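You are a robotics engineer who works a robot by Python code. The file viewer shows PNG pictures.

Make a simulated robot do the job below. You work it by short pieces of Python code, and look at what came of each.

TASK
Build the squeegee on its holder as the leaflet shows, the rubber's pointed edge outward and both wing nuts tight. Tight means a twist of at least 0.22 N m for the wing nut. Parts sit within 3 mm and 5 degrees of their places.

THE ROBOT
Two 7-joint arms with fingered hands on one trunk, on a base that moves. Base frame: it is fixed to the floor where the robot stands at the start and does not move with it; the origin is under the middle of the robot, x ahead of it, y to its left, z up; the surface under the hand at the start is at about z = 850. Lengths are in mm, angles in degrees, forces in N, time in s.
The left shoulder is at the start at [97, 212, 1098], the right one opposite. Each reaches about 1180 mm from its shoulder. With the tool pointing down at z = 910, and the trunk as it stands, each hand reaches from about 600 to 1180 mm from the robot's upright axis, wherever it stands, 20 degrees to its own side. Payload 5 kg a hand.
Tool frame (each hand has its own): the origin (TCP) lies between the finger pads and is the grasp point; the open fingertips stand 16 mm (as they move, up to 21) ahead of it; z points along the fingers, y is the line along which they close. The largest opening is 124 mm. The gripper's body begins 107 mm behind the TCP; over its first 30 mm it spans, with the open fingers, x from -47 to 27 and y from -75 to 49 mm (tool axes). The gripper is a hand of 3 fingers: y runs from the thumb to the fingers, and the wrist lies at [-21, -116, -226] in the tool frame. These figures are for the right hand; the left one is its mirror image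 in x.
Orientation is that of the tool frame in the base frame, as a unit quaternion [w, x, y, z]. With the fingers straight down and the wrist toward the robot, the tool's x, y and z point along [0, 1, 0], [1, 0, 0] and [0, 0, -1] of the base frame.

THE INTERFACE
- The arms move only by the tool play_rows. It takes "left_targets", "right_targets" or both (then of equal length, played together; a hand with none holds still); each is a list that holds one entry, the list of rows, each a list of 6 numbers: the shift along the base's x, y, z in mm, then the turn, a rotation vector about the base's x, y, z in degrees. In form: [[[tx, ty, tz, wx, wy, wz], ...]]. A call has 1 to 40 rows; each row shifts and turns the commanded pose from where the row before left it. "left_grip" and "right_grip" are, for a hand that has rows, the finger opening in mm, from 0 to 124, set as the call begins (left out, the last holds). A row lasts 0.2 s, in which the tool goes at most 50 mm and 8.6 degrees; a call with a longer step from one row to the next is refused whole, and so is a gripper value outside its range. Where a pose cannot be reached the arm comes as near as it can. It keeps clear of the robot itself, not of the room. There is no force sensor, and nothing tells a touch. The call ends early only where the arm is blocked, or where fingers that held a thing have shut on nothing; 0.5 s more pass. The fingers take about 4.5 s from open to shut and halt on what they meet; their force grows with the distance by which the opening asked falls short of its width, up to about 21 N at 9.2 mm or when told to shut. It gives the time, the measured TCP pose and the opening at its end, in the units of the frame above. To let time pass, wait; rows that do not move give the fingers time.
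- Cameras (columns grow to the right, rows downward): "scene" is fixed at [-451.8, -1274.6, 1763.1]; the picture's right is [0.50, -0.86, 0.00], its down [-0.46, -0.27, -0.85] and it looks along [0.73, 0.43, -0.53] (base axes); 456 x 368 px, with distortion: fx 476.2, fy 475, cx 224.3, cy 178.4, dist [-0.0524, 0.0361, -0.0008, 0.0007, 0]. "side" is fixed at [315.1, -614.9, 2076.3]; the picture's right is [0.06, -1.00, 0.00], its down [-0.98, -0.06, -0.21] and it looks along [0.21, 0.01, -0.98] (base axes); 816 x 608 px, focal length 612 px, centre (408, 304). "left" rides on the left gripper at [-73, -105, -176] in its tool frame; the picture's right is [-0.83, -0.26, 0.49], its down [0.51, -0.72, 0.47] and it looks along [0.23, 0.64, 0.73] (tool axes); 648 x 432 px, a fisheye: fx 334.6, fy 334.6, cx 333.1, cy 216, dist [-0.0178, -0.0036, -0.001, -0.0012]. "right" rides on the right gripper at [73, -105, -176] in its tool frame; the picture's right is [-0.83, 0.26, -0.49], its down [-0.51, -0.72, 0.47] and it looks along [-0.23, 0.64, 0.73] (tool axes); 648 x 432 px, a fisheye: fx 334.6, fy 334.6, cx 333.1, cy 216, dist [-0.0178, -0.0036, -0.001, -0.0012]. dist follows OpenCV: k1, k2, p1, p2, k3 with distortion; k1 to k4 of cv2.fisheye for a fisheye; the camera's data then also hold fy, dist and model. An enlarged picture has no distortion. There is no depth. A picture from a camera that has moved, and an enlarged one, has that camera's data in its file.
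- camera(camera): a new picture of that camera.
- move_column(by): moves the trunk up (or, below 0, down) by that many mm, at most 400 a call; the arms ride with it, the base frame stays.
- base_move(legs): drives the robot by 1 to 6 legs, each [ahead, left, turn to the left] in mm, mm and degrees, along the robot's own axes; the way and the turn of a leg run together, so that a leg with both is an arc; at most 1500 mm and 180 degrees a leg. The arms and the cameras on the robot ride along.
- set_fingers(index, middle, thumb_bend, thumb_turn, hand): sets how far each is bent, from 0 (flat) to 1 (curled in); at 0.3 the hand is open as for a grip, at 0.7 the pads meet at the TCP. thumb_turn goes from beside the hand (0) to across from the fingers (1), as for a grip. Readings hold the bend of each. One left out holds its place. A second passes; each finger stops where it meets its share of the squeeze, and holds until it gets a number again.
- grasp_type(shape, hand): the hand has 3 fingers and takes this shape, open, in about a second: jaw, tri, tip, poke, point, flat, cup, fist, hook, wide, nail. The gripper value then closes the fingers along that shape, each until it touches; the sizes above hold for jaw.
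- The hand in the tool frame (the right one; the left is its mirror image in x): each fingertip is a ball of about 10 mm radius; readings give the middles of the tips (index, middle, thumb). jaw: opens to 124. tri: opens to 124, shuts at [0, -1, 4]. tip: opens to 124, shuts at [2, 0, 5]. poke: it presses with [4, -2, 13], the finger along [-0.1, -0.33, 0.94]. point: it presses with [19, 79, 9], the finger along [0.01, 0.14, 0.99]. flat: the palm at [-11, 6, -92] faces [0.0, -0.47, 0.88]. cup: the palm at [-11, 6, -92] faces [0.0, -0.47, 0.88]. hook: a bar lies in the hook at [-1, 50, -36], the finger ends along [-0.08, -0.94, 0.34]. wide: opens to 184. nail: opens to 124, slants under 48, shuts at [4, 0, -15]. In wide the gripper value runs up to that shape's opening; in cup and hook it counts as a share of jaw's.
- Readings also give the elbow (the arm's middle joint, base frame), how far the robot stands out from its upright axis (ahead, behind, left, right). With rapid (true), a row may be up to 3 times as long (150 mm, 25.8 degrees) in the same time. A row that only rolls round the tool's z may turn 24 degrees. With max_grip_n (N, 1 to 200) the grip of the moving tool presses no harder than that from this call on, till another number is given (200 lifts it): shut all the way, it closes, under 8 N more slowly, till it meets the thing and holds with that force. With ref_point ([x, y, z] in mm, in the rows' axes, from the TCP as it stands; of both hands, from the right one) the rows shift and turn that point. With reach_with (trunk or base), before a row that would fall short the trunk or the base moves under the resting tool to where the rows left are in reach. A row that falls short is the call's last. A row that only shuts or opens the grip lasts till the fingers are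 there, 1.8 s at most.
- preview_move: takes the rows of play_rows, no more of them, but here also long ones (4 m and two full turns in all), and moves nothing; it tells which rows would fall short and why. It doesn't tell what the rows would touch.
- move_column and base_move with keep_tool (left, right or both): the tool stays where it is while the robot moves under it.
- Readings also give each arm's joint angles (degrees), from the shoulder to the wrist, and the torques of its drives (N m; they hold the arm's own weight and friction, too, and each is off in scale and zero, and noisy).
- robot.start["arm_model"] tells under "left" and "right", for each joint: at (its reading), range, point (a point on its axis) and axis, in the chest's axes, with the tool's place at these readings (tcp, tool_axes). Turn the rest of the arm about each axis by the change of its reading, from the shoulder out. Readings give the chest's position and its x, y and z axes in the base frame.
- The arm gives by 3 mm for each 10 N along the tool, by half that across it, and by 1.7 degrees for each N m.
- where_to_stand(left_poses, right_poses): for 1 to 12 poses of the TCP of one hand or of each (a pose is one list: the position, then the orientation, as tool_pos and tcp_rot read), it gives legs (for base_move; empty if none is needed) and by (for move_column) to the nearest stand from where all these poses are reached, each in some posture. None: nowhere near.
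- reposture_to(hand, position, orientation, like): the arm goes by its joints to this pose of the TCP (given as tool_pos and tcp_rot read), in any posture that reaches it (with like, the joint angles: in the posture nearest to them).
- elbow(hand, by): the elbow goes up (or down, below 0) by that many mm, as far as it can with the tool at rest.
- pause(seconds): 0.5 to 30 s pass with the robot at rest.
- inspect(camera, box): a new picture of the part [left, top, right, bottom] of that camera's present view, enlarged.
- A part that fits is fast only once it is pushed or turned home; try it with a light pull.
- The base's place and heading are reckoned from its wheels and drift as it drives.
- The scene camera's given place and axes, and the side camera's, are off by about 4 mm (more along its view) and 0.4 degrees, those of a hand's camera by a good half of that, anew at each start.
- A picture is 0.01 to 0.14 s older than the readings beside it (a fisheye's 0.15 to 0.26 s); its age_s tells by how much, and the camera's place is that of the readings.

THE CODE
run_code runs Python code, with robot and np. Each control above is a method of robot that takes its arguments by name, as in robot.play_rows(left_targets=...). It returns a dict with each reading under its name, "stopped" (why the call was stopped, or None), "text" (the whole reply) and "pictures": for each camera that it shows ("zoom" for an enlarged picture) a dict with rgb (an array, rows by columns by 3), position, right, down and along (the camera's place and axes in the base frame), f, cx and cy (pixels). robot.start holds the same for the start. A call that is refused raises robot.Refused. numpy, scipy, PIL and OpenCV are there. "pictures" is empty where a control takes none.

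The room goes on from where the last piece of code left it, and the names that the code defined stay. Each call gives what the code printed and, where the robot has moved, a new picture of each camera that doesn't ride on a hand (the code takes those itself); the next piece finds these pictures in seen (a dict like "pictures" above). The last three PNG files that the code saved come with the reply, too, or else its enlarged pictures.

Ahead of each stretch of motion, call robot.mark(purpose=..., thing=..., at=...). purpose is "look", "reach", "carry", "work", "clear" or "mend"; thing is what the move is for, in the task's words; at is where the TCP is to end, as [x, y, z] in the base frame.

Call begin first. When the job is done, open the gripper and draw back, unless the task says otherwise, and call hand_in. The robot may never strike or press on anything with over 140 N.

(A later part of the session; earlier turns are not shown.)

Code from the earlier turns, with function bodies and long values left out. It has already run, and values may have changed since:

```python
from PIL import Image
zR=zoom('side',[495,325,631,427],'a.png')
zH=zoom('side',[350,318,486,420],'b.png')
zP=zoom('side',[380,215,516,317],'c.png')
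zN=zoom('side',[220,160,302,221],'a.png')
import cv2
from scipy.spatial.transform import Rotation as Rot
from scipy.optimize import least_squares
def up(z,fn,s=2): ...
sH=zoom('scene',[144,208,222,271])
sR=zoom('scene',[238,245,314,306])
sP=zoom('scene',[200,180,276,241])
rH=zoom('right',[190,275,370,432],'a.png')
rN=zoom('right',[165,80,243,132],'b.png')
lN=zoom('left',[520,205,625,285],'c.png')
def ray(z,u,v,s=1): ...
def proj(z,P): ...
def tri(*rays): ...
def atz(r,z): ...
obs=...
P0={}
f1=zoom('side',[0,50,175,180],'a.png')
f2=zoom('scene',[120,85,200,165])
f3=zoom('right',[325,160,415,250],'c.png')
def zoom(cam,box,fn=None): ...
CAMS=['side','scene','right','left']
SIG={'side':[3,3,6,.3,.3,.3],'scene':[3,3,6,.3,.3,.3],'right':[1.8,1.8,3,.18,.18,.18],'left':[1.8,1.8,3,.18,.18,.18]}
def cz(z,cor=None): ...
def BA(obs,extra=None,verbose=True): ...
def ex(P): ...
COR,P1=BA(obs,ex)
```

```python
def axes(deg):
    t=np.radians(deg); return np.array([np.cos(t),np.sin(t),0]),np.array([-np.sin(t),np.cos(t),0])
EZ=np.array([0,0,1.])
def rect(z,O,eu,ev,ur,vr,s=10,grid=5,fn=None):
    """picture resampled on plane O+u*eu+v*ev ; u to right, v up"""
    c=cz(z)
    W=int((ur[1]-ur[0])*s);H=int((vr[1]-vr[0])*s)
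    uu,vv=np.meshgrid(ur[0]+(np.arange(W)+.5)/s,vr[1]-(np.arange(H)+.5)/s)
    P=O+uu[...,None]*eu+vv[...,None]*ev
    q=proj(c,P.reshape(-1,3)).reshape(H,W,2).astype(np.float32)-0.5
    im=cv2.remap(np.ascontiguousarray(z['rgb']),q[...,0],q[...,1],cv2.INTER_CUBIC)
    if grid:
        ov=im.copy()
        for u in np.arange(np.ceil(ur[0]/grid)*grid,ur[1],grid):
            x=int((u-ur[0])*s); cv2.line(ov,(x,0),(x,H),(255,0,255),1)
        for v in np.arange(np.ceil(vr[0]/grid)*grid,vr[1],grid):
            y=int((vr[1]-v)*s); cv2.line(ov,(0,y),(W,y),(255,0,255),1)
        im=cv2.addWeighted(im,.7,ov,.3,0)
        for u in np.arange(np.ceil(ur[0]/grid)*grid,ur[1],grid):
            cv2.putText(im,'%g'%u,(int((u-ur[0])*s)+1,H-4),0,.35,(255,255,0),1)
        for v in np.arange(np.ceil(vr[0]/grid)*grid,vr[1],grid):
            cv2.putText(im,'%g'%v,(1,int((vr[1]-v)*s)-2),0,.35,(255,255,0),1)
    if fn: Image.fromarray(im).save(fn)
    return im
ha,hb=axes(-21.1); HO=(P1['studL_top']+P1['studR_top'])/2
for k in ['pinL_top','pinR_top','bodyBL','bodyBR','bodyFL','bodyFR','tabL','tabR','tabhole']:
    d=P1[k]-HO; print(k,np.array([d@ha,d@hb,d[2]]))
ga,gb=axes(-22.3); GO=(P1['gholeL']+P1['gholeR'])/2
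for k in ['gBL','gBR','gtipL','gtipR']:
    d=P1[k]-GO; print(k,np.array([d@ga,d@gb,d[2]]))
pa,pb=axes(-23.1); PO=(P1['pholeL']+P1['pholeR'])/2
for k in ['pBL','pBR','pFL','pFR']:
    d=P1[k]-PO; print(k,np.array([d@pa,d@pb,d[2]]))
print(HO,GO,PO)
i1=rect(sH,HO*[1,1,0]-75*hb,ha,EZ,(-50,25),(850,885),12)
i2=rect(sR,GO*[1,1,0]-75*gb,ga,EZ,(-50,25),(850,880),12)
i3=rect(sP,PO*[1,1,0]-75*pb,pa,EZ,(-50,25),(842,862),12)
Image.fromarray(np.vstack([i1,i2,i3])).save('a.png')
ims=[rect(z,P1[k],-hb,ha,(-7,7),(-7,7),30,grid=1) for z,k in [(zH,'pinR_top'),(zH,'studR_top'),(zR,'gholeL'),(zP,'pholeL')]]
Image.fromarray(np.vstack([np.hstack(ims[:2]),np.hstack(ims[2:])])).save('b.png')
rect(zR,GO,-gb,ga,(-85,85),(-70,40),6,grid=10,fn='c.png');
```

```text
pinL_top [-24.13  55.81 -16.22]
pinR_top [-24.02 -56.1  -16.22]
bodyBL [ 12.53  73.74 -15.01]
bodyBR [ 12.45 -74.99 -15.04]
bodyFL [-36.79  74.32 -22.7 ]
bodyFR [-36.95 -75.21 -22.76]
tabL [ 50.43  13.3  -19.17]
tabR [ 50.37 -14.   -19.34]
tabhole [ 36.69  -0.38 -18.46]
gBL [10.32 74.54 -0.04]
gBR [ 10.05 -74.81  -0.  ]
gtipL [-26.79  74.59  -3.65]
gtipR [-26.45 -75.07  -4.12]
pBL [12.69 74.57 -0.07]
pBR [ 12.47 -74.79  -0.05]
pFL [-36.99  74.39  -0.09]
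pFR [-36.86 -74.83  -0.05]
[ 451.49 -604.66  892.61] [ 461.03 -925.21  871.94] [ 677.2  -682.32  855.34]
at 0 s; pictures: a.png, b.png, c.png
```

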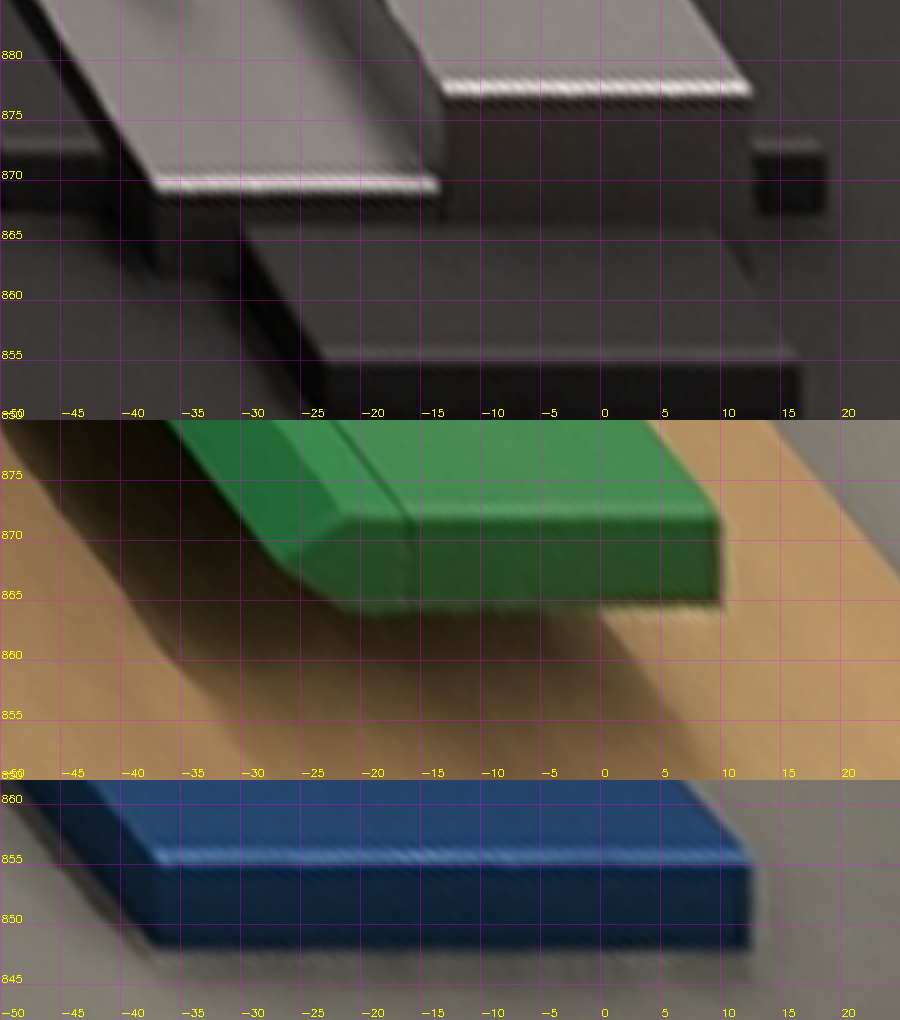

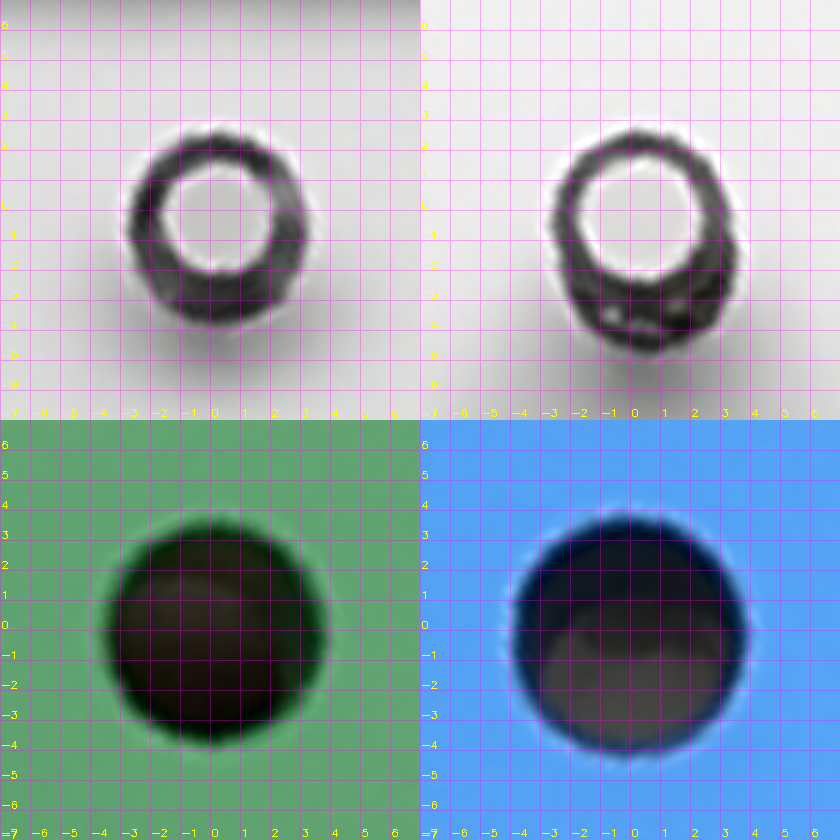

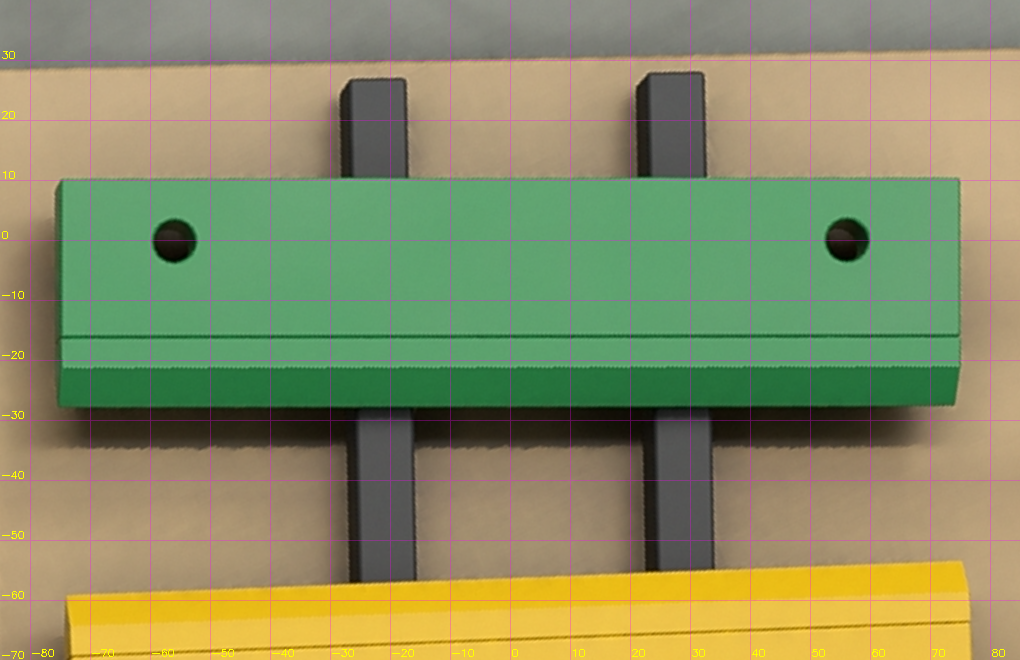

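```python
obs['nA_w1']=[(zN,256,418,1),(rN,197,328,1),(lN,254,408,1)]
obs['nA_w2']=[(zN,348,333,1),(rN,301,329,1),(lN,258,332,1)]
obs['nB_w1']=[(zN,433,171,1),(rN,419,293,1),(lN,212,232,1)]
obs['nB_w2']=[(zN,554,197,1),(rN,497,355,1),(lN,298,203,1)]
COR,P1=BA(obs,ex,False)
for k in ['nutA','nA_w1','nA_w2','nutB','nB_w1','nB_w2']: print(k,P1[k],tri(*[ray(cz(o[0]),*o[1:]) for o in obs[k]])[1])
def head(d): return np.degrees(np.arctan2(d[1],d[0]))
hA=head(P1['nA_w2']-P1['nA_w1']);hB=head(P1['nB_w2']-P1['nB_w1']);print(hA,hB)
rect(rN,P1['nutA'],axes(hA)[0],EZ,(-22,22),(-16,16),22,grid=2,fn='a.png')
rect(lN,P1['nutA'],*axes(hA),(-22,22),(-12,12),22,grid=2,fn='b.png')
def Rtool(h):
    a,b=axes(h); return np.stack([b,a,-EZ],1)
def quat(R):
    q=Rot.from_matrix(R).as_quat(); return [q[3],q[0],q[1],q[2]]
def Rq(q): return Rot.from_quat([q[1],q[2],q[3],q[0]]).as_matrix()
p0=np.array(robot.start['right_tool_pos'])
tg=np.array([453,-922,930.])
r=robot.preview_move(right_targets=[[list(tg-p0)+[0,0,67.7],[0,0,-65,0,0,0],[0,0,60,0,0,0],[-30,330,0,0,0,1.2],[0,0,-55,0,0,0]]]); print(r['text'])
print(robot.where_to_stand(right_poses=[[453,-922,865]+quat(Rtool(67.7)),[423,-592,870]+quat(Rtool(68.9))])['text'])
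```

```text
nutA [ 781.26 -262.04  855.35] [0.11, 0.14, 0.23]
nA_w1 [ 771.45 -253.22  864.48] [0.36, 0.18, 0.52]
nA_w2 [ 791.74 -270.66  864.94] [0.07, 0.09, 0.17]
nutB [ 826.98 -297.62  855.35] [0.1, 0.22, 0.16, 0.43]
nB_w1 [ 829.37 -284.44  864.94] [0.06, 0.12, 0.1]
nB_w2 [ 824.96 -310.97  865.39] [0.16, 0.1, 0.11]
-40.68587275724314 -99.44504103135696
every row is in reach
right fingertips at the last pose, as now bent (base frame): [[439.0, -522.0, 866.0], [463.0, -530.0, 865.0], [396.0, -658.0, 868.0]]
legs: [[75.0, -150.0, 0.0]]
by: 0.0
at 0 s; pictures: scene, side, a.png, b.png
```

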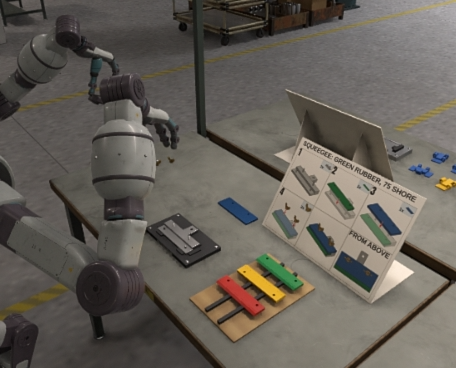

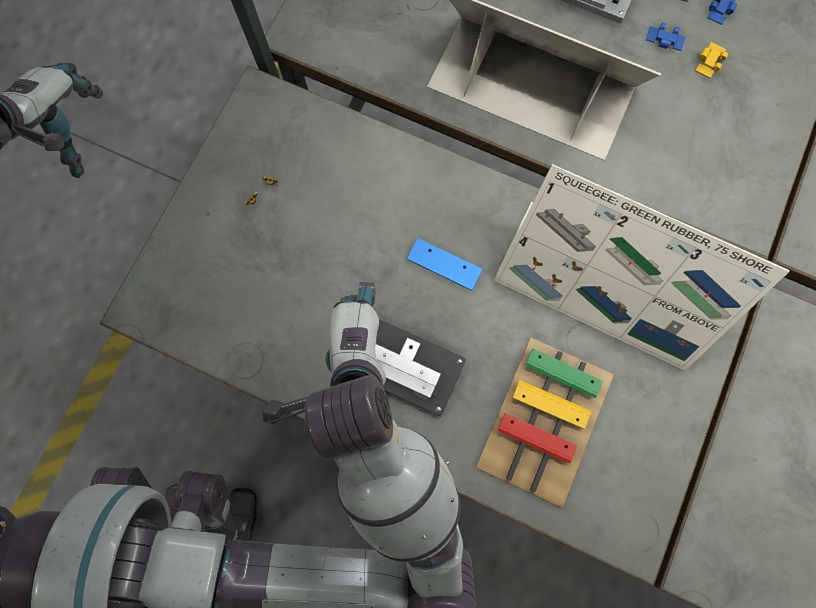

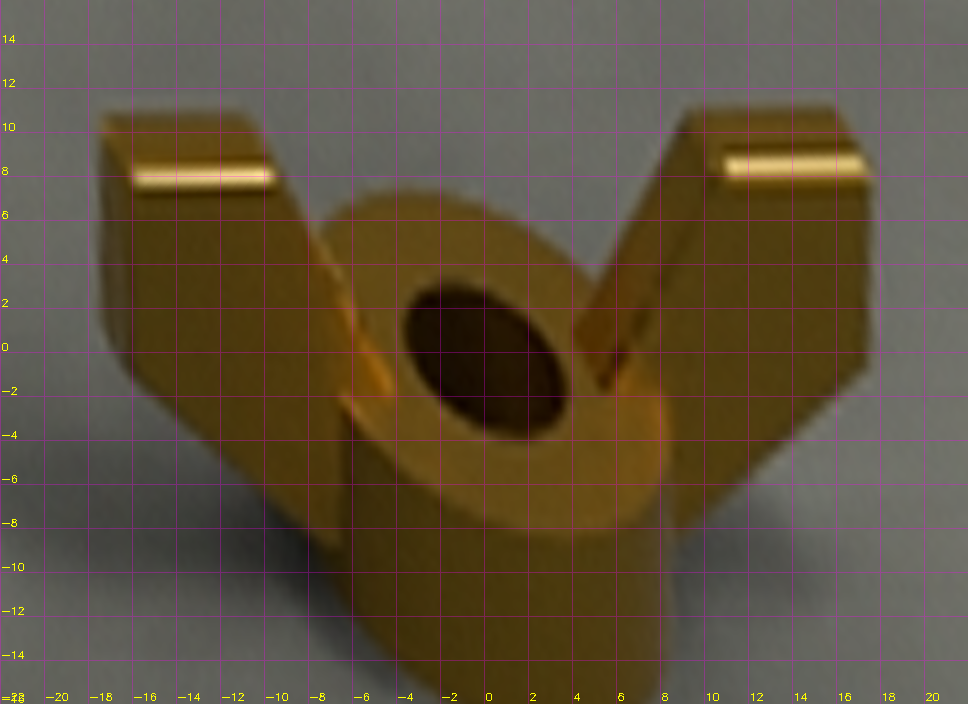

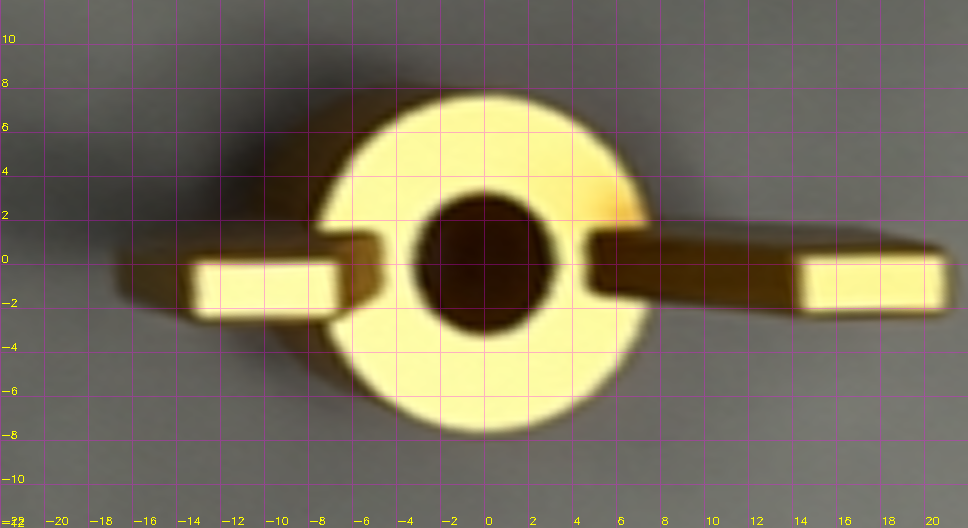

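```python
for k in ['studL_top','studR_top']:
    tg=P1[k]+[0,0,12]
    for sg in (1,-1):
        r=robot.preview_move(right_targets=[[list(tg-p0)+[0,0,0]]+[[0,0,0,0,0,15*sg]]*18]); print(k,sg,r['text'][:600])
for k,hs in [('nutA',[hA,hA+90]),('nutB',[hB+90,hB+180])]:
    for h in hs:
        r=robot.preview_move(right_targets=[[list(P1[k]+[0,0,10]-p0)+[0,0,h]]]); print(k,h,r['text'][:200])
z0=zoom('side',[490,155,800,380]); s0=zoom('scene',[255,135,435,305])
for n,a,b in [('TL',(165,34),(136,4)),('TR',(787,313),(405,141)),('BL',(11,338),(46,197)),('BR',(513,574),(284,367))]:
    print(n,tri(ray(cz(z0),*a),ray(cz(s0),*b)))
```

```text
studL_top 1 right hand would fall short: row 15, 16, 17, 18, 19 (row 15: joint 6, 7 at its end (1 is at the shoulder); short by 1.0 mm and 9.0 degrees; another posture of the arm reaches the last pose; with reach_with the robot looks for a place from which the rows are in reach)
right fingertips at the last pose, as now bent (base frame): [[474.0, -637.0, 902.0], [449.0, -638.0, 901.0], [465.0, -494.0, 904.0]]
studL_top -1 right hand would fall short: row 8, 9, 10, 11, 12, 13, 14, 15, 16, 17, 18, 19 (row 8: joint 1, 6 at its end (1 is at the shoulder); short by 1.0 mm and 11.0 degrees; another posture of the arm reaches the last pose; with reach_with the robot looks for a place from which the rows are in reach)
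right fingertips at the last pose, as now bent (base frame): [[456.0, -495.0, 902.0], [481.0, -494.0, 901.0], [465.0, -638.0, 904.0]]
studR_top 1 right hand would fall short: row 11, 12, 13, 14, 15, 16, 17, 18, 19 (row 11: joint 1, 6 at its end (1 is at the shoulder); short by 2.0 mm and 17.0 degrees; another posture of the arm reaches the last pose; with reach_with the robot looks for a place from which the rows are in reach)
right fingertips at the last pose, as now bent (base frame): [[445.0, -712.0, 902.0], [420.0, -713.0, 901.0], [436.0, -569.0, 904.0]]
studR_top -1 right hand would fall short: row 9, 10, 11, 12, 13, 14, 15, 16, 17, 18, 19 (row 9: joint 1, 6 at its end (1 is at the shoulder); short by 2.0 mm and 12.0 degrees; another posture of the arm reaches the last pose; with reach_with the robot looks for a place from which the rows are in reach)
right fingertips at the last pose, as now bent (base frame): [[427.0, -570.0, 902.0], [452.0, -569.0, 901.0], [436.0, -713.0, 904.0]]
nutA -40.68587275724314 every row is in reach
right fingertips at the last pose, as now bent (base frame): [[840.0, -301.0, 862.0], [825.0, -320.0, 861.0], [726.0, -214.0, 864.0]]
nutA 49.31412724275686 every row is in reach
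right fingertips at the last pose, as now bent (base frame): [[820.0, -201.0, 862.0], [839.0, -217.0, 861.0], [733.0, -316.0, 864.0]]
nutB -9.445041031356965 every row is in reach
right fingertips at the last pose, as now bent (base frame): [[898.0, -300.0, 862.0], [894.0, -324.0, 861.0], [755.0, -285.0, 864.0]]
nutB 80.55495896864304 every row is in reach
right fingertips at the last pose, as now bent (base frame): [[829.0, -225.0, 862.0], [854.0, -228.0, 861.0], [814.0, -368.0, 864.0]]
TL (array([ 776.29, -838.66, 1115.27]), [1.03, 1.03])
TR (array([  614.55, -1225.42,  1113.52]), [0.21, 0.21])
BL (array([ 638.37, -780.8 ,  849.37]), [0.37, 0.37])
BR (array([  477.02, -1168.4 ,   854.46]), [1.41, 1.41])
at 0 s; pictures: scene, side, 034_zoom.png, 035_zoom.png
```

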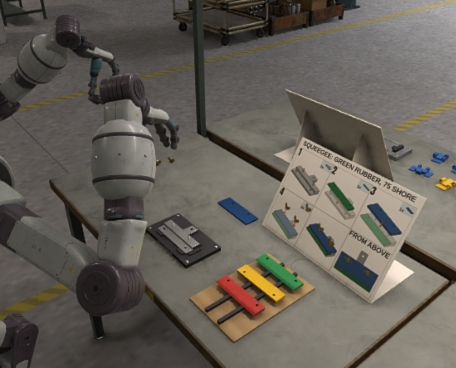

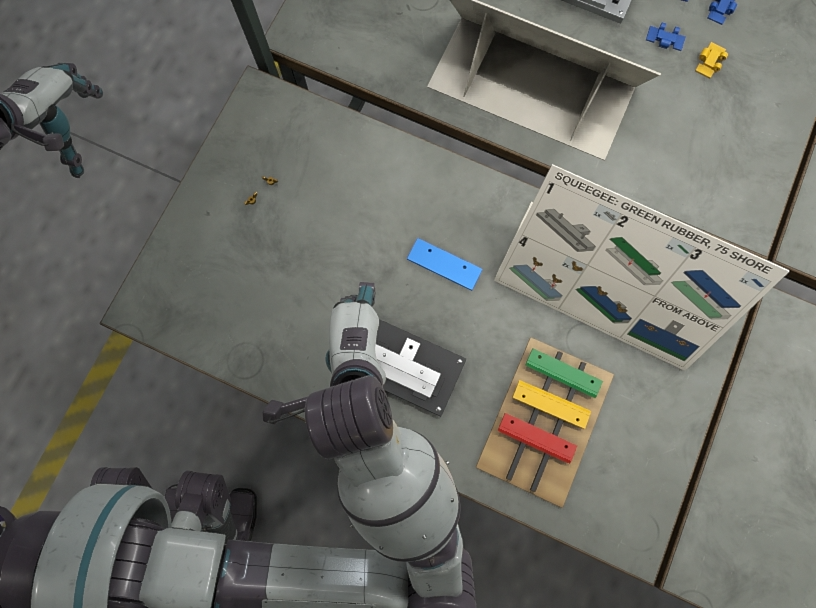

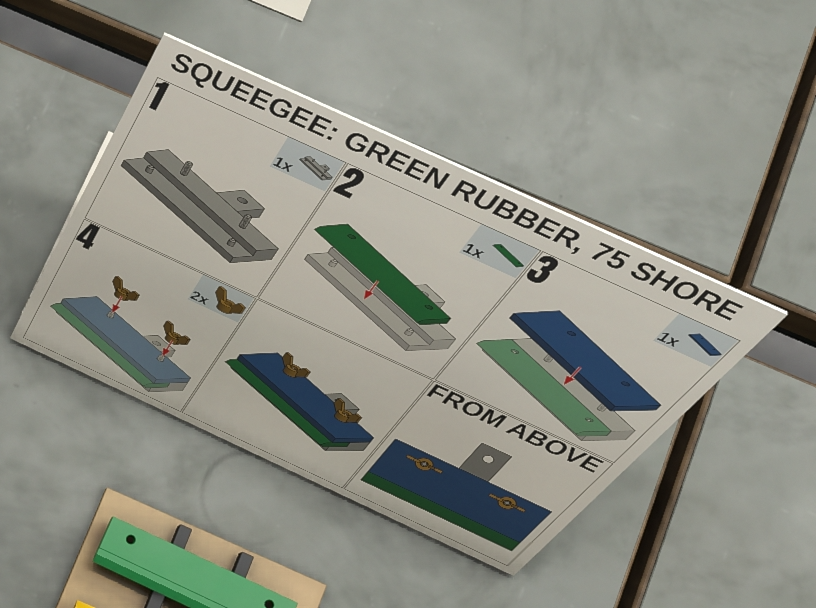

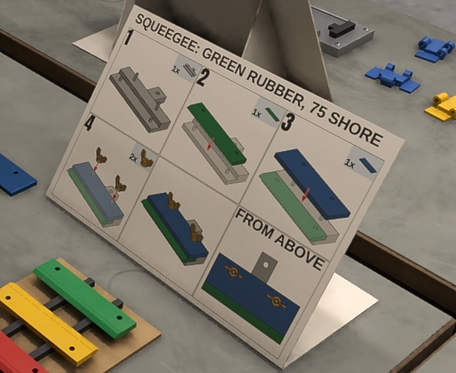

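```python
S={'p':np.array(robot.start['right_tool_pos'],float),'R':Rtool(0),'r':robot.start}
LOG=[]
def note(r,show=True):
    S['r']=r; LOG.append((S['p'].copy(),S['R'].copy(),{k:v for k,v in r.items() if k not in('pictures','text')}))
    p=np.array(r['right_tool_pos']);R=Rq(r['right_tcp_rot'])
    if show:
        print('t',r['time'],'stop',r['stopped'],'pos',p,'d',p-S['p'],'head %.2f'%head(R[:,1]),'dR',np.degrees(Rot.from_matrix(R@S['R'].T).as_rotvec()),'gap',r['right_finger_gap'])
        print('  tips',r['right_fingertips'],'bend',r['right_bend']); print('  q',r['right_joint angles'],'tau',r['right_joint torques'],'chest',r['chest position'],'elbow',r['right_elbow'])
    return r
def tipsW(r=None):
    r=r or S['r']; return np.array(r['right_tool_pos'])+np.array(r['right_fingertips'])@Rq(r['right_tcp_rot']).T
def torows(poses):
    rows=[];p=S['p'];R=S['R']
    for q,Q in poses:
        rows.append([float(v) for v in list(q-p)+list(np.degrees(Rot.from_matrix(Q@R.T).as_rotvec()))]);p=q;R=Q
    return rows
def play(poses,grip=None,show=True,**kw):
    rows=torows(poses)
    if grip is not None: kw['right_grip']=grip
    r=robot.play_rows(right_targets=[rows],**kw)
    S['p']=np.array(poses[-1][0],float);S['R']=poses[-1][1]
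    if r['stopped']: print('STOPPED',r['text'][:500])
    return note(r,show)
def path(p,R=None,via=(),v=40,w=7.5,n=None):
    """smooth Bezier path with eased speed"""
    p=np.array(p,float);R=S['R'] if R is None else R
    C=np.array([S['p']]+[np.array(x,float) for x in via]+[p])
    def bez(t):
        c=C.copy()
        while len(c)>1: c=c[:-1]*(1-t)+c[1:]*t
        return c[0]
    ts=np.linspace(0,1,201);B=np.array([bez(t) for t in ts]);L=np.r_[0,np.cumsum(np.linalg.norm(np.diff(B,axis=0),axis=1))]
    rv=Rot.from_matrix(R@S['R'].T).as_rotvec();ang=np.degrees(np.linalg.norm(rv))
    for m in ([n] if n else range(1,41)):
        i=np.arange(m)+.5; sp=np.minimum(1,np.minimum(i/2,(m-i)/2.5)); sp/=sp.sum()
        if sp.max()*L[-1]<=v and sp.max()*ang<=w: break
    out=[]
    for s in np.cumsum(sp):
        t=np.interp(s*L[-1],L,ts) if L[-1]>1e-9 else 1
        out.append((bez(t),Rot.from_rotvec(rv*s).as_matrix()@S['R']))
    return out
def go(p,R=None,via=(),v=40,w=7.5,n=None,grip=None,show=True,**kw): return play(path(p,R,via,v,w,n),grip,show,**kw)
Gc=GO-5.5*ga
robot.mark(purpose='reach',thing='green rubber',at=[float(Gc[0]),float(Gc[1]),865.])
note(robot.grasp_type(shape='wide',hand='right'))
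go([Gc[0],Gc[1],905],Rtool(67.7),via=[[Gc[0],Gc[1],1030]],grip=170)
print(tipsW())
def cam(c='right',fn=None):
    z=robot.camera(camera=c)['pictures'][c]; z['cam']=c
    if fn: Image.fromarray(z['rgb']).save(fn)
    return z
cam(fn='a.png');
```

```text
t 0.9 stop None pos [ 448.3 -530.9 1130. ] d [0.  0.  0.1] head 0.08 dR [0.   0.   0.08] gap 181.3
  tips [[8.6, 100.4, -16.6], [-16.2, 100.7, -16.2], [1.3, -102.0, -17.5]] bend [0.16, 0.17, 0.0, 1.0]
  q [13.7, 76.2, 73.0, 125.4, 91.9, -104.9, 22.9] tau [7.44, 29.05, 13.13, -3.17, -0.38, 1.19, 0.18] chest [78.7, 0.6, 1109.8] elbow [77.8, -685.0, 1019.7]
t 4.4 stop None pos [ 453.6 -922.6  906.3] d [-2.34  0.52  1.3 ] head 67.85 dR [-0.02 -0.11  0.15] gap 170.1
  tips [[9.1, 93.4, -12.5], [-15.6, 95.1, -10.6], [0.0, -96.8, -13.0]] bend [0.19, 0.2, 0.0, 1.0]
  q [-3.3, 94.9, 34.5, 39.6, 130.1, -104.9, -110.8] tau [12.7, 37.12, 14.36, -2.37, 1.27, -0.52, 0.28] chest [78.8, 0.6, 1109.4] elbow [159.3, -690.4, 1126.2]
[[  480.36  -832.66   918.82]
 [  503.88  -840.39   916.97]
 [  417.08 -1012.25   919.26]]
at 4 s; pictures: scene, side, a.png
```

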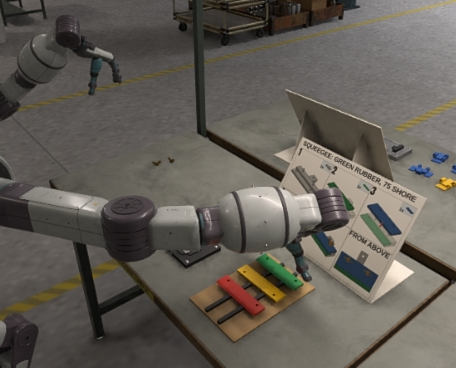

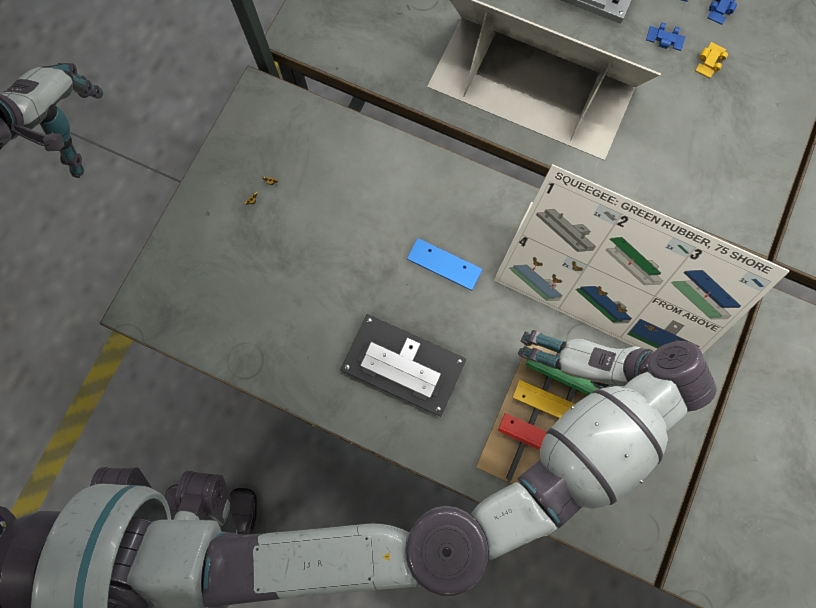

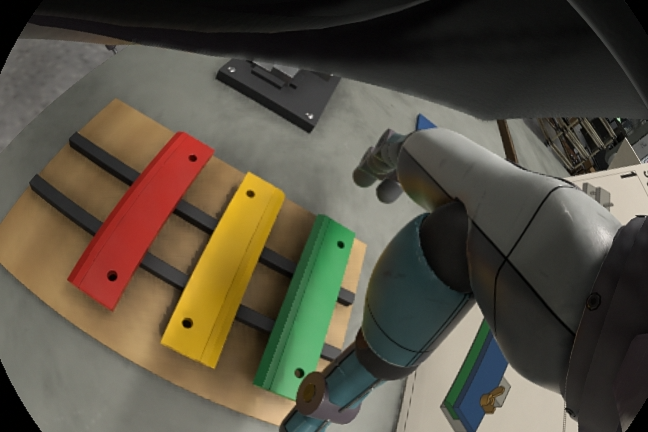

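```python
r1=zoom('right',[205,200,415,410],'a.png')
r1b=zoom('right',[60,120,290,350],'b.png')
zH2=zoom('side',[335,314,471,416],'c.png')
r1c=zoom('right',[210,40,350,140])
zR2=None
print(robot.camera(camera='right')['text'])
for k in ['gholeL','gholeR','gBL','gtipL','gtipR']: print(k,proj(cz(r1),P1[k]))
```

```text
taken
gholeL [[418.93 122.85]]
gholeR [[302.39 490.8 ]]
gBL [[457.66  95.16]]
gtipL [[360.88  44.14]]
gtipR [[162.63 537.2 ]]
at 4 s; pictures: a.png, b.png, c.png
```

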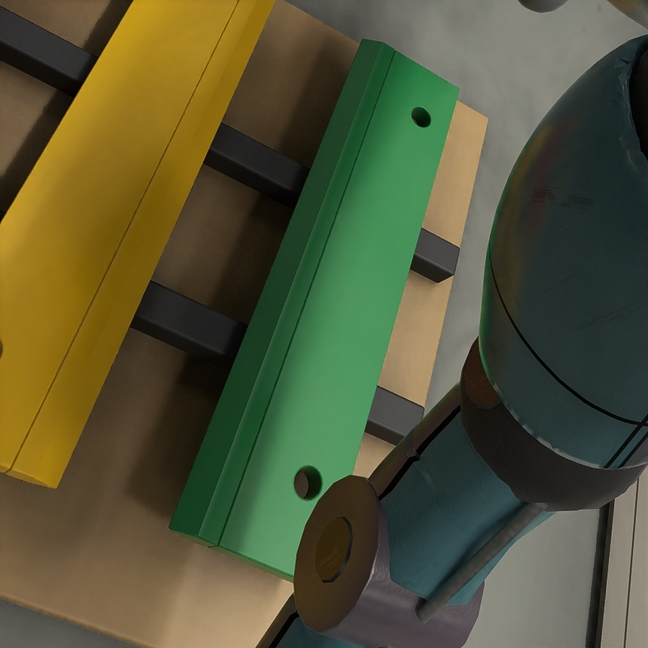

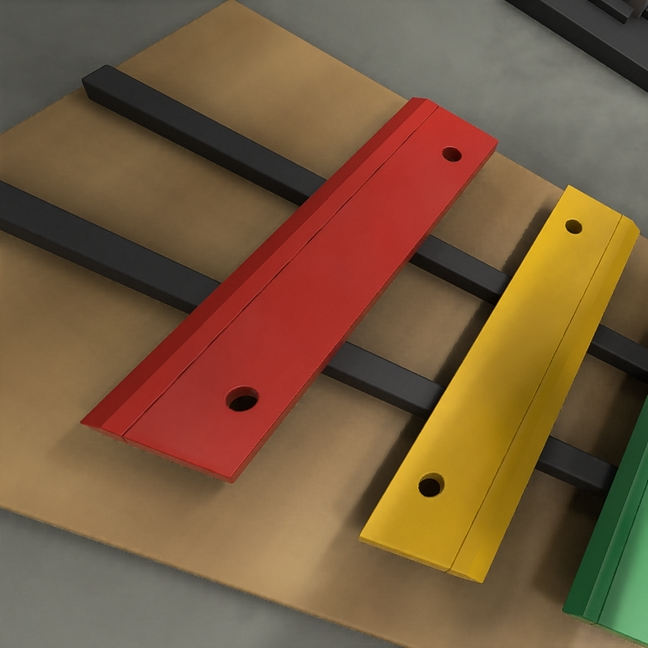

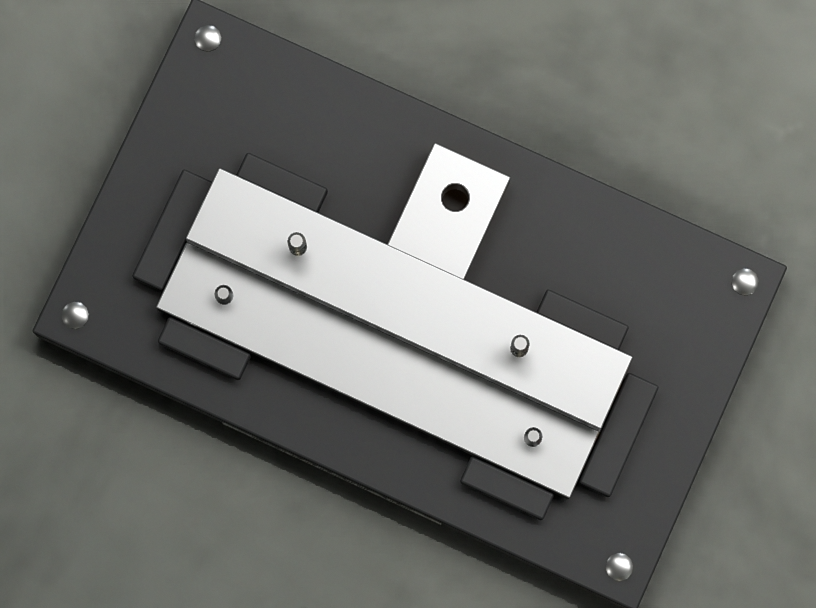

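```python
from scipy.ndimage import map_coordinates,gaussian_filter
def circ(z,u,v,r,ch=None,sign=1,full=False):
    """refine centre of a roundish blob; sign=1 dark inside"""
    g=z['rgb'].astype(float); g=g.mean(2) if ch is None else g[...,ch]
    g=gaussian_filter(g,0.7)
    for it in range(3):
        th=np.linspace(0,2*np.pi,48,endpoint=False); rr=np.arange(r*.55,r*1.45,.1)
        X=u+np.cos(th)[:,None]*rr;Y=v+np.sin(th)[:,None]*rr
        pr=map_coordinates(g,[Y-.5,X-.5],order=3); d=sign*np.gradient(pr,axis=1); j=d.argmax(1)
        pts=np.stack([X[np.arange(48),j],Y[np.arange(48),j]],1).astype(np.float32)
        for _ in range(3):
            (cu,cv_),(a,b),an=cv2.fitEllipse(pts); t=np.radians(an); q=pts-[cu,cv_]
            e=np.abs(np.hypot((q@[np.cos(t),np.sin(t)])/(a/2),(q@[-np.sin(t),np.cos(t)])/(b/2))-1)
            pts=pts[e<=max(np.percentile(e,88),.02)]
        u,v=cu,cv_
    return (u,v,a,b) if full else (u,v)
for k,z,u,v,r,ch,sg in [('gholeL',r1,421,117,10,1,1),('gholeR',r1,308,483,16,1,1),('gholeL',zR,269,190,11,1,1),('gholeR',zR,583,337.5,11,1,1),
  ('studL_top',zH2,297,240,6,None,-1),('studR_top',zH2,521,343,6,None,-1),('pinL_top',zH2,223,293,5.5,None,-1),('pinR_top',zH2,534,435,5.5,None,-1),('tabhole',zH2,455,197,14,None,1),('pholeL',zP,300,211.5,11,2,1),('pholeR',zP,507.5,311,11,2,1)]:
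    c=circ(z,u,v,r,ch,sg,True); print(k,np.array(c))
    obs[k]=[o for o in obs[k] if not(o[0]['cam']=='side' and z['cam']=='side')]+[(z,c[0],c[1],1)]
obs['gBL'].append((r1,459.5,89,1));obs['gtipL'].append((r1,363.5,39,1));obs['gtipR'].append((r1,169,528,1));obs['boardBL'].append((r1,488,118,1))
obs['rivFL'].append((zH2,75.5,315,1));obs['rivBL'].append((zH2,208,38,1));obs['bodyBL'].append((zH2,219,168.5,1));obs['bodyFL'].append((zH2,158,309,1))
obs['yholeL']=[(zR,*circ(zR,174,424.5,11,0),1),(sR,77,325,2),(r1b,574,226.5,1)]
obs['yholeR']=[(zR,*circ(zR,496,564.5,11,0),1),(sR,429,605.5,2),(r1b,431.5,484.5,1)]
obs['rholeL']=[(zR,*circ(zR,105,577.5,11,0),1),(sR,226,727.5,2),(r1b,452,154,1)]
STA={}
def skey(z): return (z['cam'],)+tuple(np.round(z['position'],1))+tuple(np.round(z['right'],4)) if z['cam'] in('left','right') else None
def cz(z,cor=None,sta=None):
    c=(cor or COR)[z['cam']]
    if sta and skey(z) in sta: c=c+sta[skey(z)]
    R=np.stack([z['right'],z['down'],z['along']],1)
    U,_,Vt=np.linalg.svd(R); R=U@Vt
    R2=R@Rot.from_rotvec(np.radians(c[3:])).as_matrix()
    o=dict(z); o['position']=z['position']+R@c[:3]; o['right'],o['down'],o['along']=R2.T
    return o
SS=np.array([.4,.4,.4,.08,.08,.08])
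def BA(obs,extra=None,verbose=True):
    keys=list(obs)
    pics={id(o[0]):o[0] for v in obs.values() for o in v}
    st=sorted({skey(z) for z in pics.values() if skey(z)})
    n0=24+6*len(st)
    x0=np.concatenate([np.concatenate([COR[c] for c in CAMS]),np.zeros(6*len(st))]+[tri(*[ray(cz(o[0]),*o[1:]) for o in obs[k]])[0] for k in keys])
    byp={i:[(j,o[1]/o[3],o[2]/o[3],o[3]) for j,k in enumerate(keys) for o in obs[k] if id(o[0])==i] for i in pics}
    byp={i:np.array(v) for i,v in byp.items()}
    def unpack(x):
        return {c:x[6*i:6*i+6] for i,c in enumerate(CAMS)},{s:x[24+6*i:30+6*i] for i,s in enumerate(st)},{k:x[n0+3*i:n0+3+3*i] for i,k in enumerate(keys)}
    def res(x):
        cor,sta,P=unpack(x); r=[cor[c]/SIG[c] for c in CAMS]+[sta[s]/SS for s in st]
        X=x[n0:].reshape(-1,3)
        for i,z in pics.items():
            c=cz(z,cor,sta); A=byp[i]; Q=X[A[:,0].astype(int)]; d=(Q-c['position'])@c['along']
            sg=np.hypot(0.8/A[:,3],0.1*c['f']/d)
            r.append(((proj(c,Q)-A[:,1:3])/sg[:,None]).ravel())
        if extra: r.append(np.array(extra(P)))
        return np.concatenate(r)
    s=least_squares(res,x0,loss='soft_l1',f_scale=2)
    cor,sta,P=unpack(s.x)
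    C=np.linalg.inv(s.jac.T@s.jac); sd=np.sqrt(np.diag(C)); sc,ss,sp=unpack(sd)
    if verbose:
        print('cost',s.cost,len(s.fun)-len(x0))
        for c in CAMS: print(c,cor[c],sc[c])
        for k in st: print(k[0],np.array(k[1:4]),sta[k])
    if verbose==2:
        for k in keys: print(k,P[k],sp[k],tri(*[ray(cz(o[0],cor,sta),*o[1:]) for o in obs[k]])[1])
    return cor,sta,P
def ex(P):
    r=[]
    for g in [('pBL','pBR','pFR','pFL'),('pholeL','pholeR'),('gholeL','gholeR','yholeL','yholeR','rholeL'),('rivFR','rivBR','rivFL','rivBL'),('nutA','nutB'),('studL_top','studR_top'),('pinL_top','pinR_top'),('bodyBR','bodyBL'),('bodyFR','bodyFL')]:
        m=np.mean([P[k][2] for k in g]); r+=[(P[k][2]-m)/0.15 for k in g]
    r.append((P['nutA'][2]-P['pholeL'][2]-1)/1.)
    return r
COR,STA,P1=BA(obs,ex,2)
for a,b in [('studL_top','studR_top'),('pinL_top','pinR_top'),('gholeL','gholeR'),('pholeL','pholeR')]:
    d=P1[b]-P1[a]; print(a,b,np.linalg.norm(d[:2]).round(2),head(d).round(2))
```

```text
gholeL [421.18 117.24  16.79  22.51]
gholeR [308.05 482.91  28.21  34.39]
gholeL [269.25 190.49  21.31  22.11]
gholeR [582.82 337.84  21.21  22.83]
studL_top [296.48 240.98  12.43  12.73]
studR_top [520.51 343.54  12.68  12.9 ]
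pinL_top [223.3  293.22  11.21  11.56]
pinR_top [533.64 435.97  11.41  11.61]
tabhole [455.37 197.55  28.51  28.59]
pholeL [299.93 211.87  21.69  22.2 ]
pholeR [507.21 311.28  21.87  22.51]
cost 1400.6521144007645 123
side [ 1.04  0.63  4.64 -0.08  0.26 -0.07] [2.26 2.35 2.83 0.12 0.1  0.1 ]
scene [ 3.73 -1.85  6.25  0.23 -0.03  0.23] [2.33 2.16 3.51 0.08 0.09 0.09]
right [-0.56 -2.45 -1.64 -0.04  0.19  0.04] [1.23 1.29 1.67 0.11 0.11 0.1 ]
left [ 1.38  0.68 -0.06 -0.06  0.09  0.08] [1.65 1.47 2.1  0.16 0.16 0.16]
left [ 681.2 -118.1 1304.4] [ 0.06  0.03 -0.   -0.01  0.02  0.01]
right [ 342.6 -456.4 1304.9] [ 0.06 -0.11 -0.13  0.01 -0.01 -0.01]
right [ 346.4 -990.  1081. ] [-0.09  0.01  0.1  -0.02  0.05  0.02]
studL_top [ 465.64 -566.21  895.59] [0.94 0.86 1.96] [0.13, 0.17, 0.2]
studR_top [ 437.08 -640.61  895.67] [0.95 0.85 1.96] [0.06, 0.06]
pinR_top [ 409.02 -647.01  879.45] [0.99 0.88 1.96] [0.03, 0.03]
pinL_top [ 449.07 -542.89  879.44] [0.98 0.89 1.97] [0.03, 0.09, 0.1]
tabhole [ 485.58 -616.8   877.02] [0.91 0.83 2.  ] [0.09, 0.2, 0.18]
tabL [ 503.26 -609.    876.3 ] [0.9  0.82 2.01] [0.11, 0.19, 0.25]
tabR [ 493.48 -634.34  876.09] [0.92 0.83 2.01] [0.01, 0.01]
bodyBR [ 436.49 -677.45  880.25] [0.95 0.85 1.97] [0.02, 0.02]
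bodyFR [ 390.39 -660.01  872.85] [1.01 0.9  1.97] [0.35, 0.15, 0.29]
bodyBL [ 489.92 -538.92  880.29] [0.95 0.87 1.98] [0.19, 0.44, 0.49]
bodyFL [ 443.65 -521.31  873.03] [1.01 0.91 1.97] [0.07, 0.31, 0.33]
rivFR [ 369.44 -677.75  865.23] [1.04 0.92 1.97] [0.04, 0.21, 0.22]
rivBR [ 465.34 -714.54  865.2 ] [0.92 0.84 1.98] [0.05, 0.05]
rivFL [ 440.26 -493.67  865.23] [1.04 0.95 1.98] [0.12, 0.35, 0.26]
rivBL [ 536.08 -530.52  865.21] [0.93 0.85 1.98] [0.17, 0.28, 0.14]
jigFR [ 356.8  -683.73  862.9 ] [1.07 0.94 1.98] [0.39, 0.04, 0.4]
jigBR [ 471.62 -728.18  863.39] [0.93 0.85 2.02] [0.07, 0.07]
gholeL [ 482.52 -870.88  874.43] [0.93 0.95 1.98] [0.09, 0.12, 0.05]
gholeR [ 440.56 -974.23  874.43] [1.01 1.11 1.98] [0.16, 0.16, 0.05]
gBL [ 499.21 -857.57  874.22] [0.91 0.93 2.02] [0.13, 0.34, 0.24]
gBR [ 442.64 -995.27  874.44] [1.05 1.15 2.03] [0.07, 0.07]
gtipL [ 464.99 -843.67  870.81] [0.94 0.94 2.01] [0.23, 0.21, 0.1]
gtipR [ 409.01 -981.73  870.24] [1.06 1.14 2.01] [0.06, 0.07, 0.08]
boardBL [ 523.65 -855.76  856.36] [0.91 0.92 2.06] [0.1, 0.13, 0.08]
pholeL [ 691.74 -643.88  858.59] [0.85 0.77 2.11] [0.13, 0.05, 0.18]
pholeR [ 660.58 -717.03  858.64] [0.84 0.77 2.12] [0.08, 0.08]
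pBL [ 717.37 -617.06  857.78] [0.87 0.77 2.11] [0.18, 0.17, 0.06]
pBR [ 658.91 -753.76  857.75] [0.84 0.79 2.1 ] [0.08, 0.08]
pFR [ 613.72 -734.56  857.76] [0.83 0.79 2.1 ] [0.15, 0.15]
pFL [ 671.74 -597.73  857.7 ] [0.89 0.79 2.11] [0.09, 0.09]
nutA [ 779.77 -262.83  857.66] [1.31 1.23 2.21] [0.1, 0.13, 0.22]
nutB [ 825.29 -298.23  857.64] [1.34 1.18 2.22] [0.14, 0.25, 0.18, 0.47]
nA_w1 [ 770.1  -254.05  866.61] [1.29 1.24 2.21] [0.36, 0.18, 0.52]
nA_w2 [ 790.24 -271.39  867.09] [1.31 1.21 2.21] [0.07, 0.1, 0.16]
nB_w1 [ 827.67 -285.1   867.14] [1.36 1.2  2.24] [0.04, 0.11, 0.1]
nB_w2 [ 823.27 -311.5   867.62] [1.34 1.16 2.2 ] [0.15, 0.11, 0.09]
yholeL [ 403.82 -841.34  874.41] [1.01 0.98 1.97] [0.02, 0.24, 0.25]
yholeR [ 365.6  -946.14  874.43] [1.1  1.13 1.97] [0.03, 0.18, 0.18]
rholeL [ 353.77 -826.39  874.3 ] [1.14 4.18 1.98] [24.3, 58.92, 39.92]
studL_top studR_top 79.69 -111.0
pinL_top pinR_top 111.56 -111.04
gholeL gholeR 111.54 -112.1
pholeL pholeR 79.51 -113.07
at 4 s; pictures: none, as the robot has not moved
```

```python
obs['rholeL']=[o for o in obs['rholeL'] if o[0]['cam']!='scene']
COR,STA,P1=BA(obs,ex,1)
GO=(P1['gholeL']+P1['gholeR'])/2; gh=head(P1['gholeL']-P1['gholeR']); ga,gb=axes(gh-90); print(GO,gh)
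def meas(): return np.array(S['r']['right_tool_pos']),Rq(S['r']['right_tcp_rot'])
off=meas()[0]-S['p']
T=GO-9.3*ga+1.0*gb; T[2]=GO[2]-3.5-4.5
print(T)
go(T-off,Rtool(gh-0.1),v=14,grip=160)
print(tipsW())
r2=zoom('right',[240,150,420,432],'a.png'); cam(fn='b.png')
s2=zoom('scene',[245,240,321,301]); up(s2,'c.png')
```

```text
cost 30.940050336749586 121
side [ 0.84  0.99  2.02 -0.08  0.27 -0.08] [2.22 2.36 2.74 0.12 0.1  0.1 ]
scene [ 3.34  0.35  3.04  0.31 -0.03  0.15] [2.3  2.08 3.36 0.08 0.09 0.09]
right [-0.6  -2.19 -2.81 -0.02  0.15  0.11] [1.22 1.26 1.66 0.11 0.11 0.1 ]
left [ 0.86  0.88 -0.19 -0.07  0.06  0.08] [1.57 1.48 2.1  0.16 0.16 0.16]
left [ 681.2 -118.1 1304.4] [ 0.04  0.04 -0.   -0.01  0.01  0.02]
right [ 342.6 -456.4 1304.9] [ 0.03 -0.14 -0.11  0.02  0.01 -0.04]
right [ 346.4 -990.  1081. ] [-0.06  0.04  0.06 -0.03  0.02  0.07]
[ 461.03 -923.17  874.19] 67.89554192613008
[ 452.79 -918.75  866.19]
t 6.1 stop None pos [ 453.7 -918.5  863.8] d [-1.43  0.77 -1.09] head 67.74 dR [-0.27 -0.18 -0.06] gap 160.8
  tips [[8.0, 88.9, -8.6], [-15.7, 90.1, -7.0], [0.2, -91.1, -9.4]] bend [0.23, 0.22, 0.0, 1.0]
  q [-6.5, 93.8, 32.9, 41.2, 132.8, -101.0, -112.5] tau [13.29, 35.87, 13.34, -2.85, 1.1, -0.6, 0.21] chest [78.8, 0.6, 1109.4] elbow [151.4, -686.8, 1115.5]
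[[  479.95  -833.16   872.08]
 [  502.34  -841.03   870.59]
 [  418.97 -1002.69   873.49]]
at 6 s; pictures: scene, side, a.png, b.png, c.png
```

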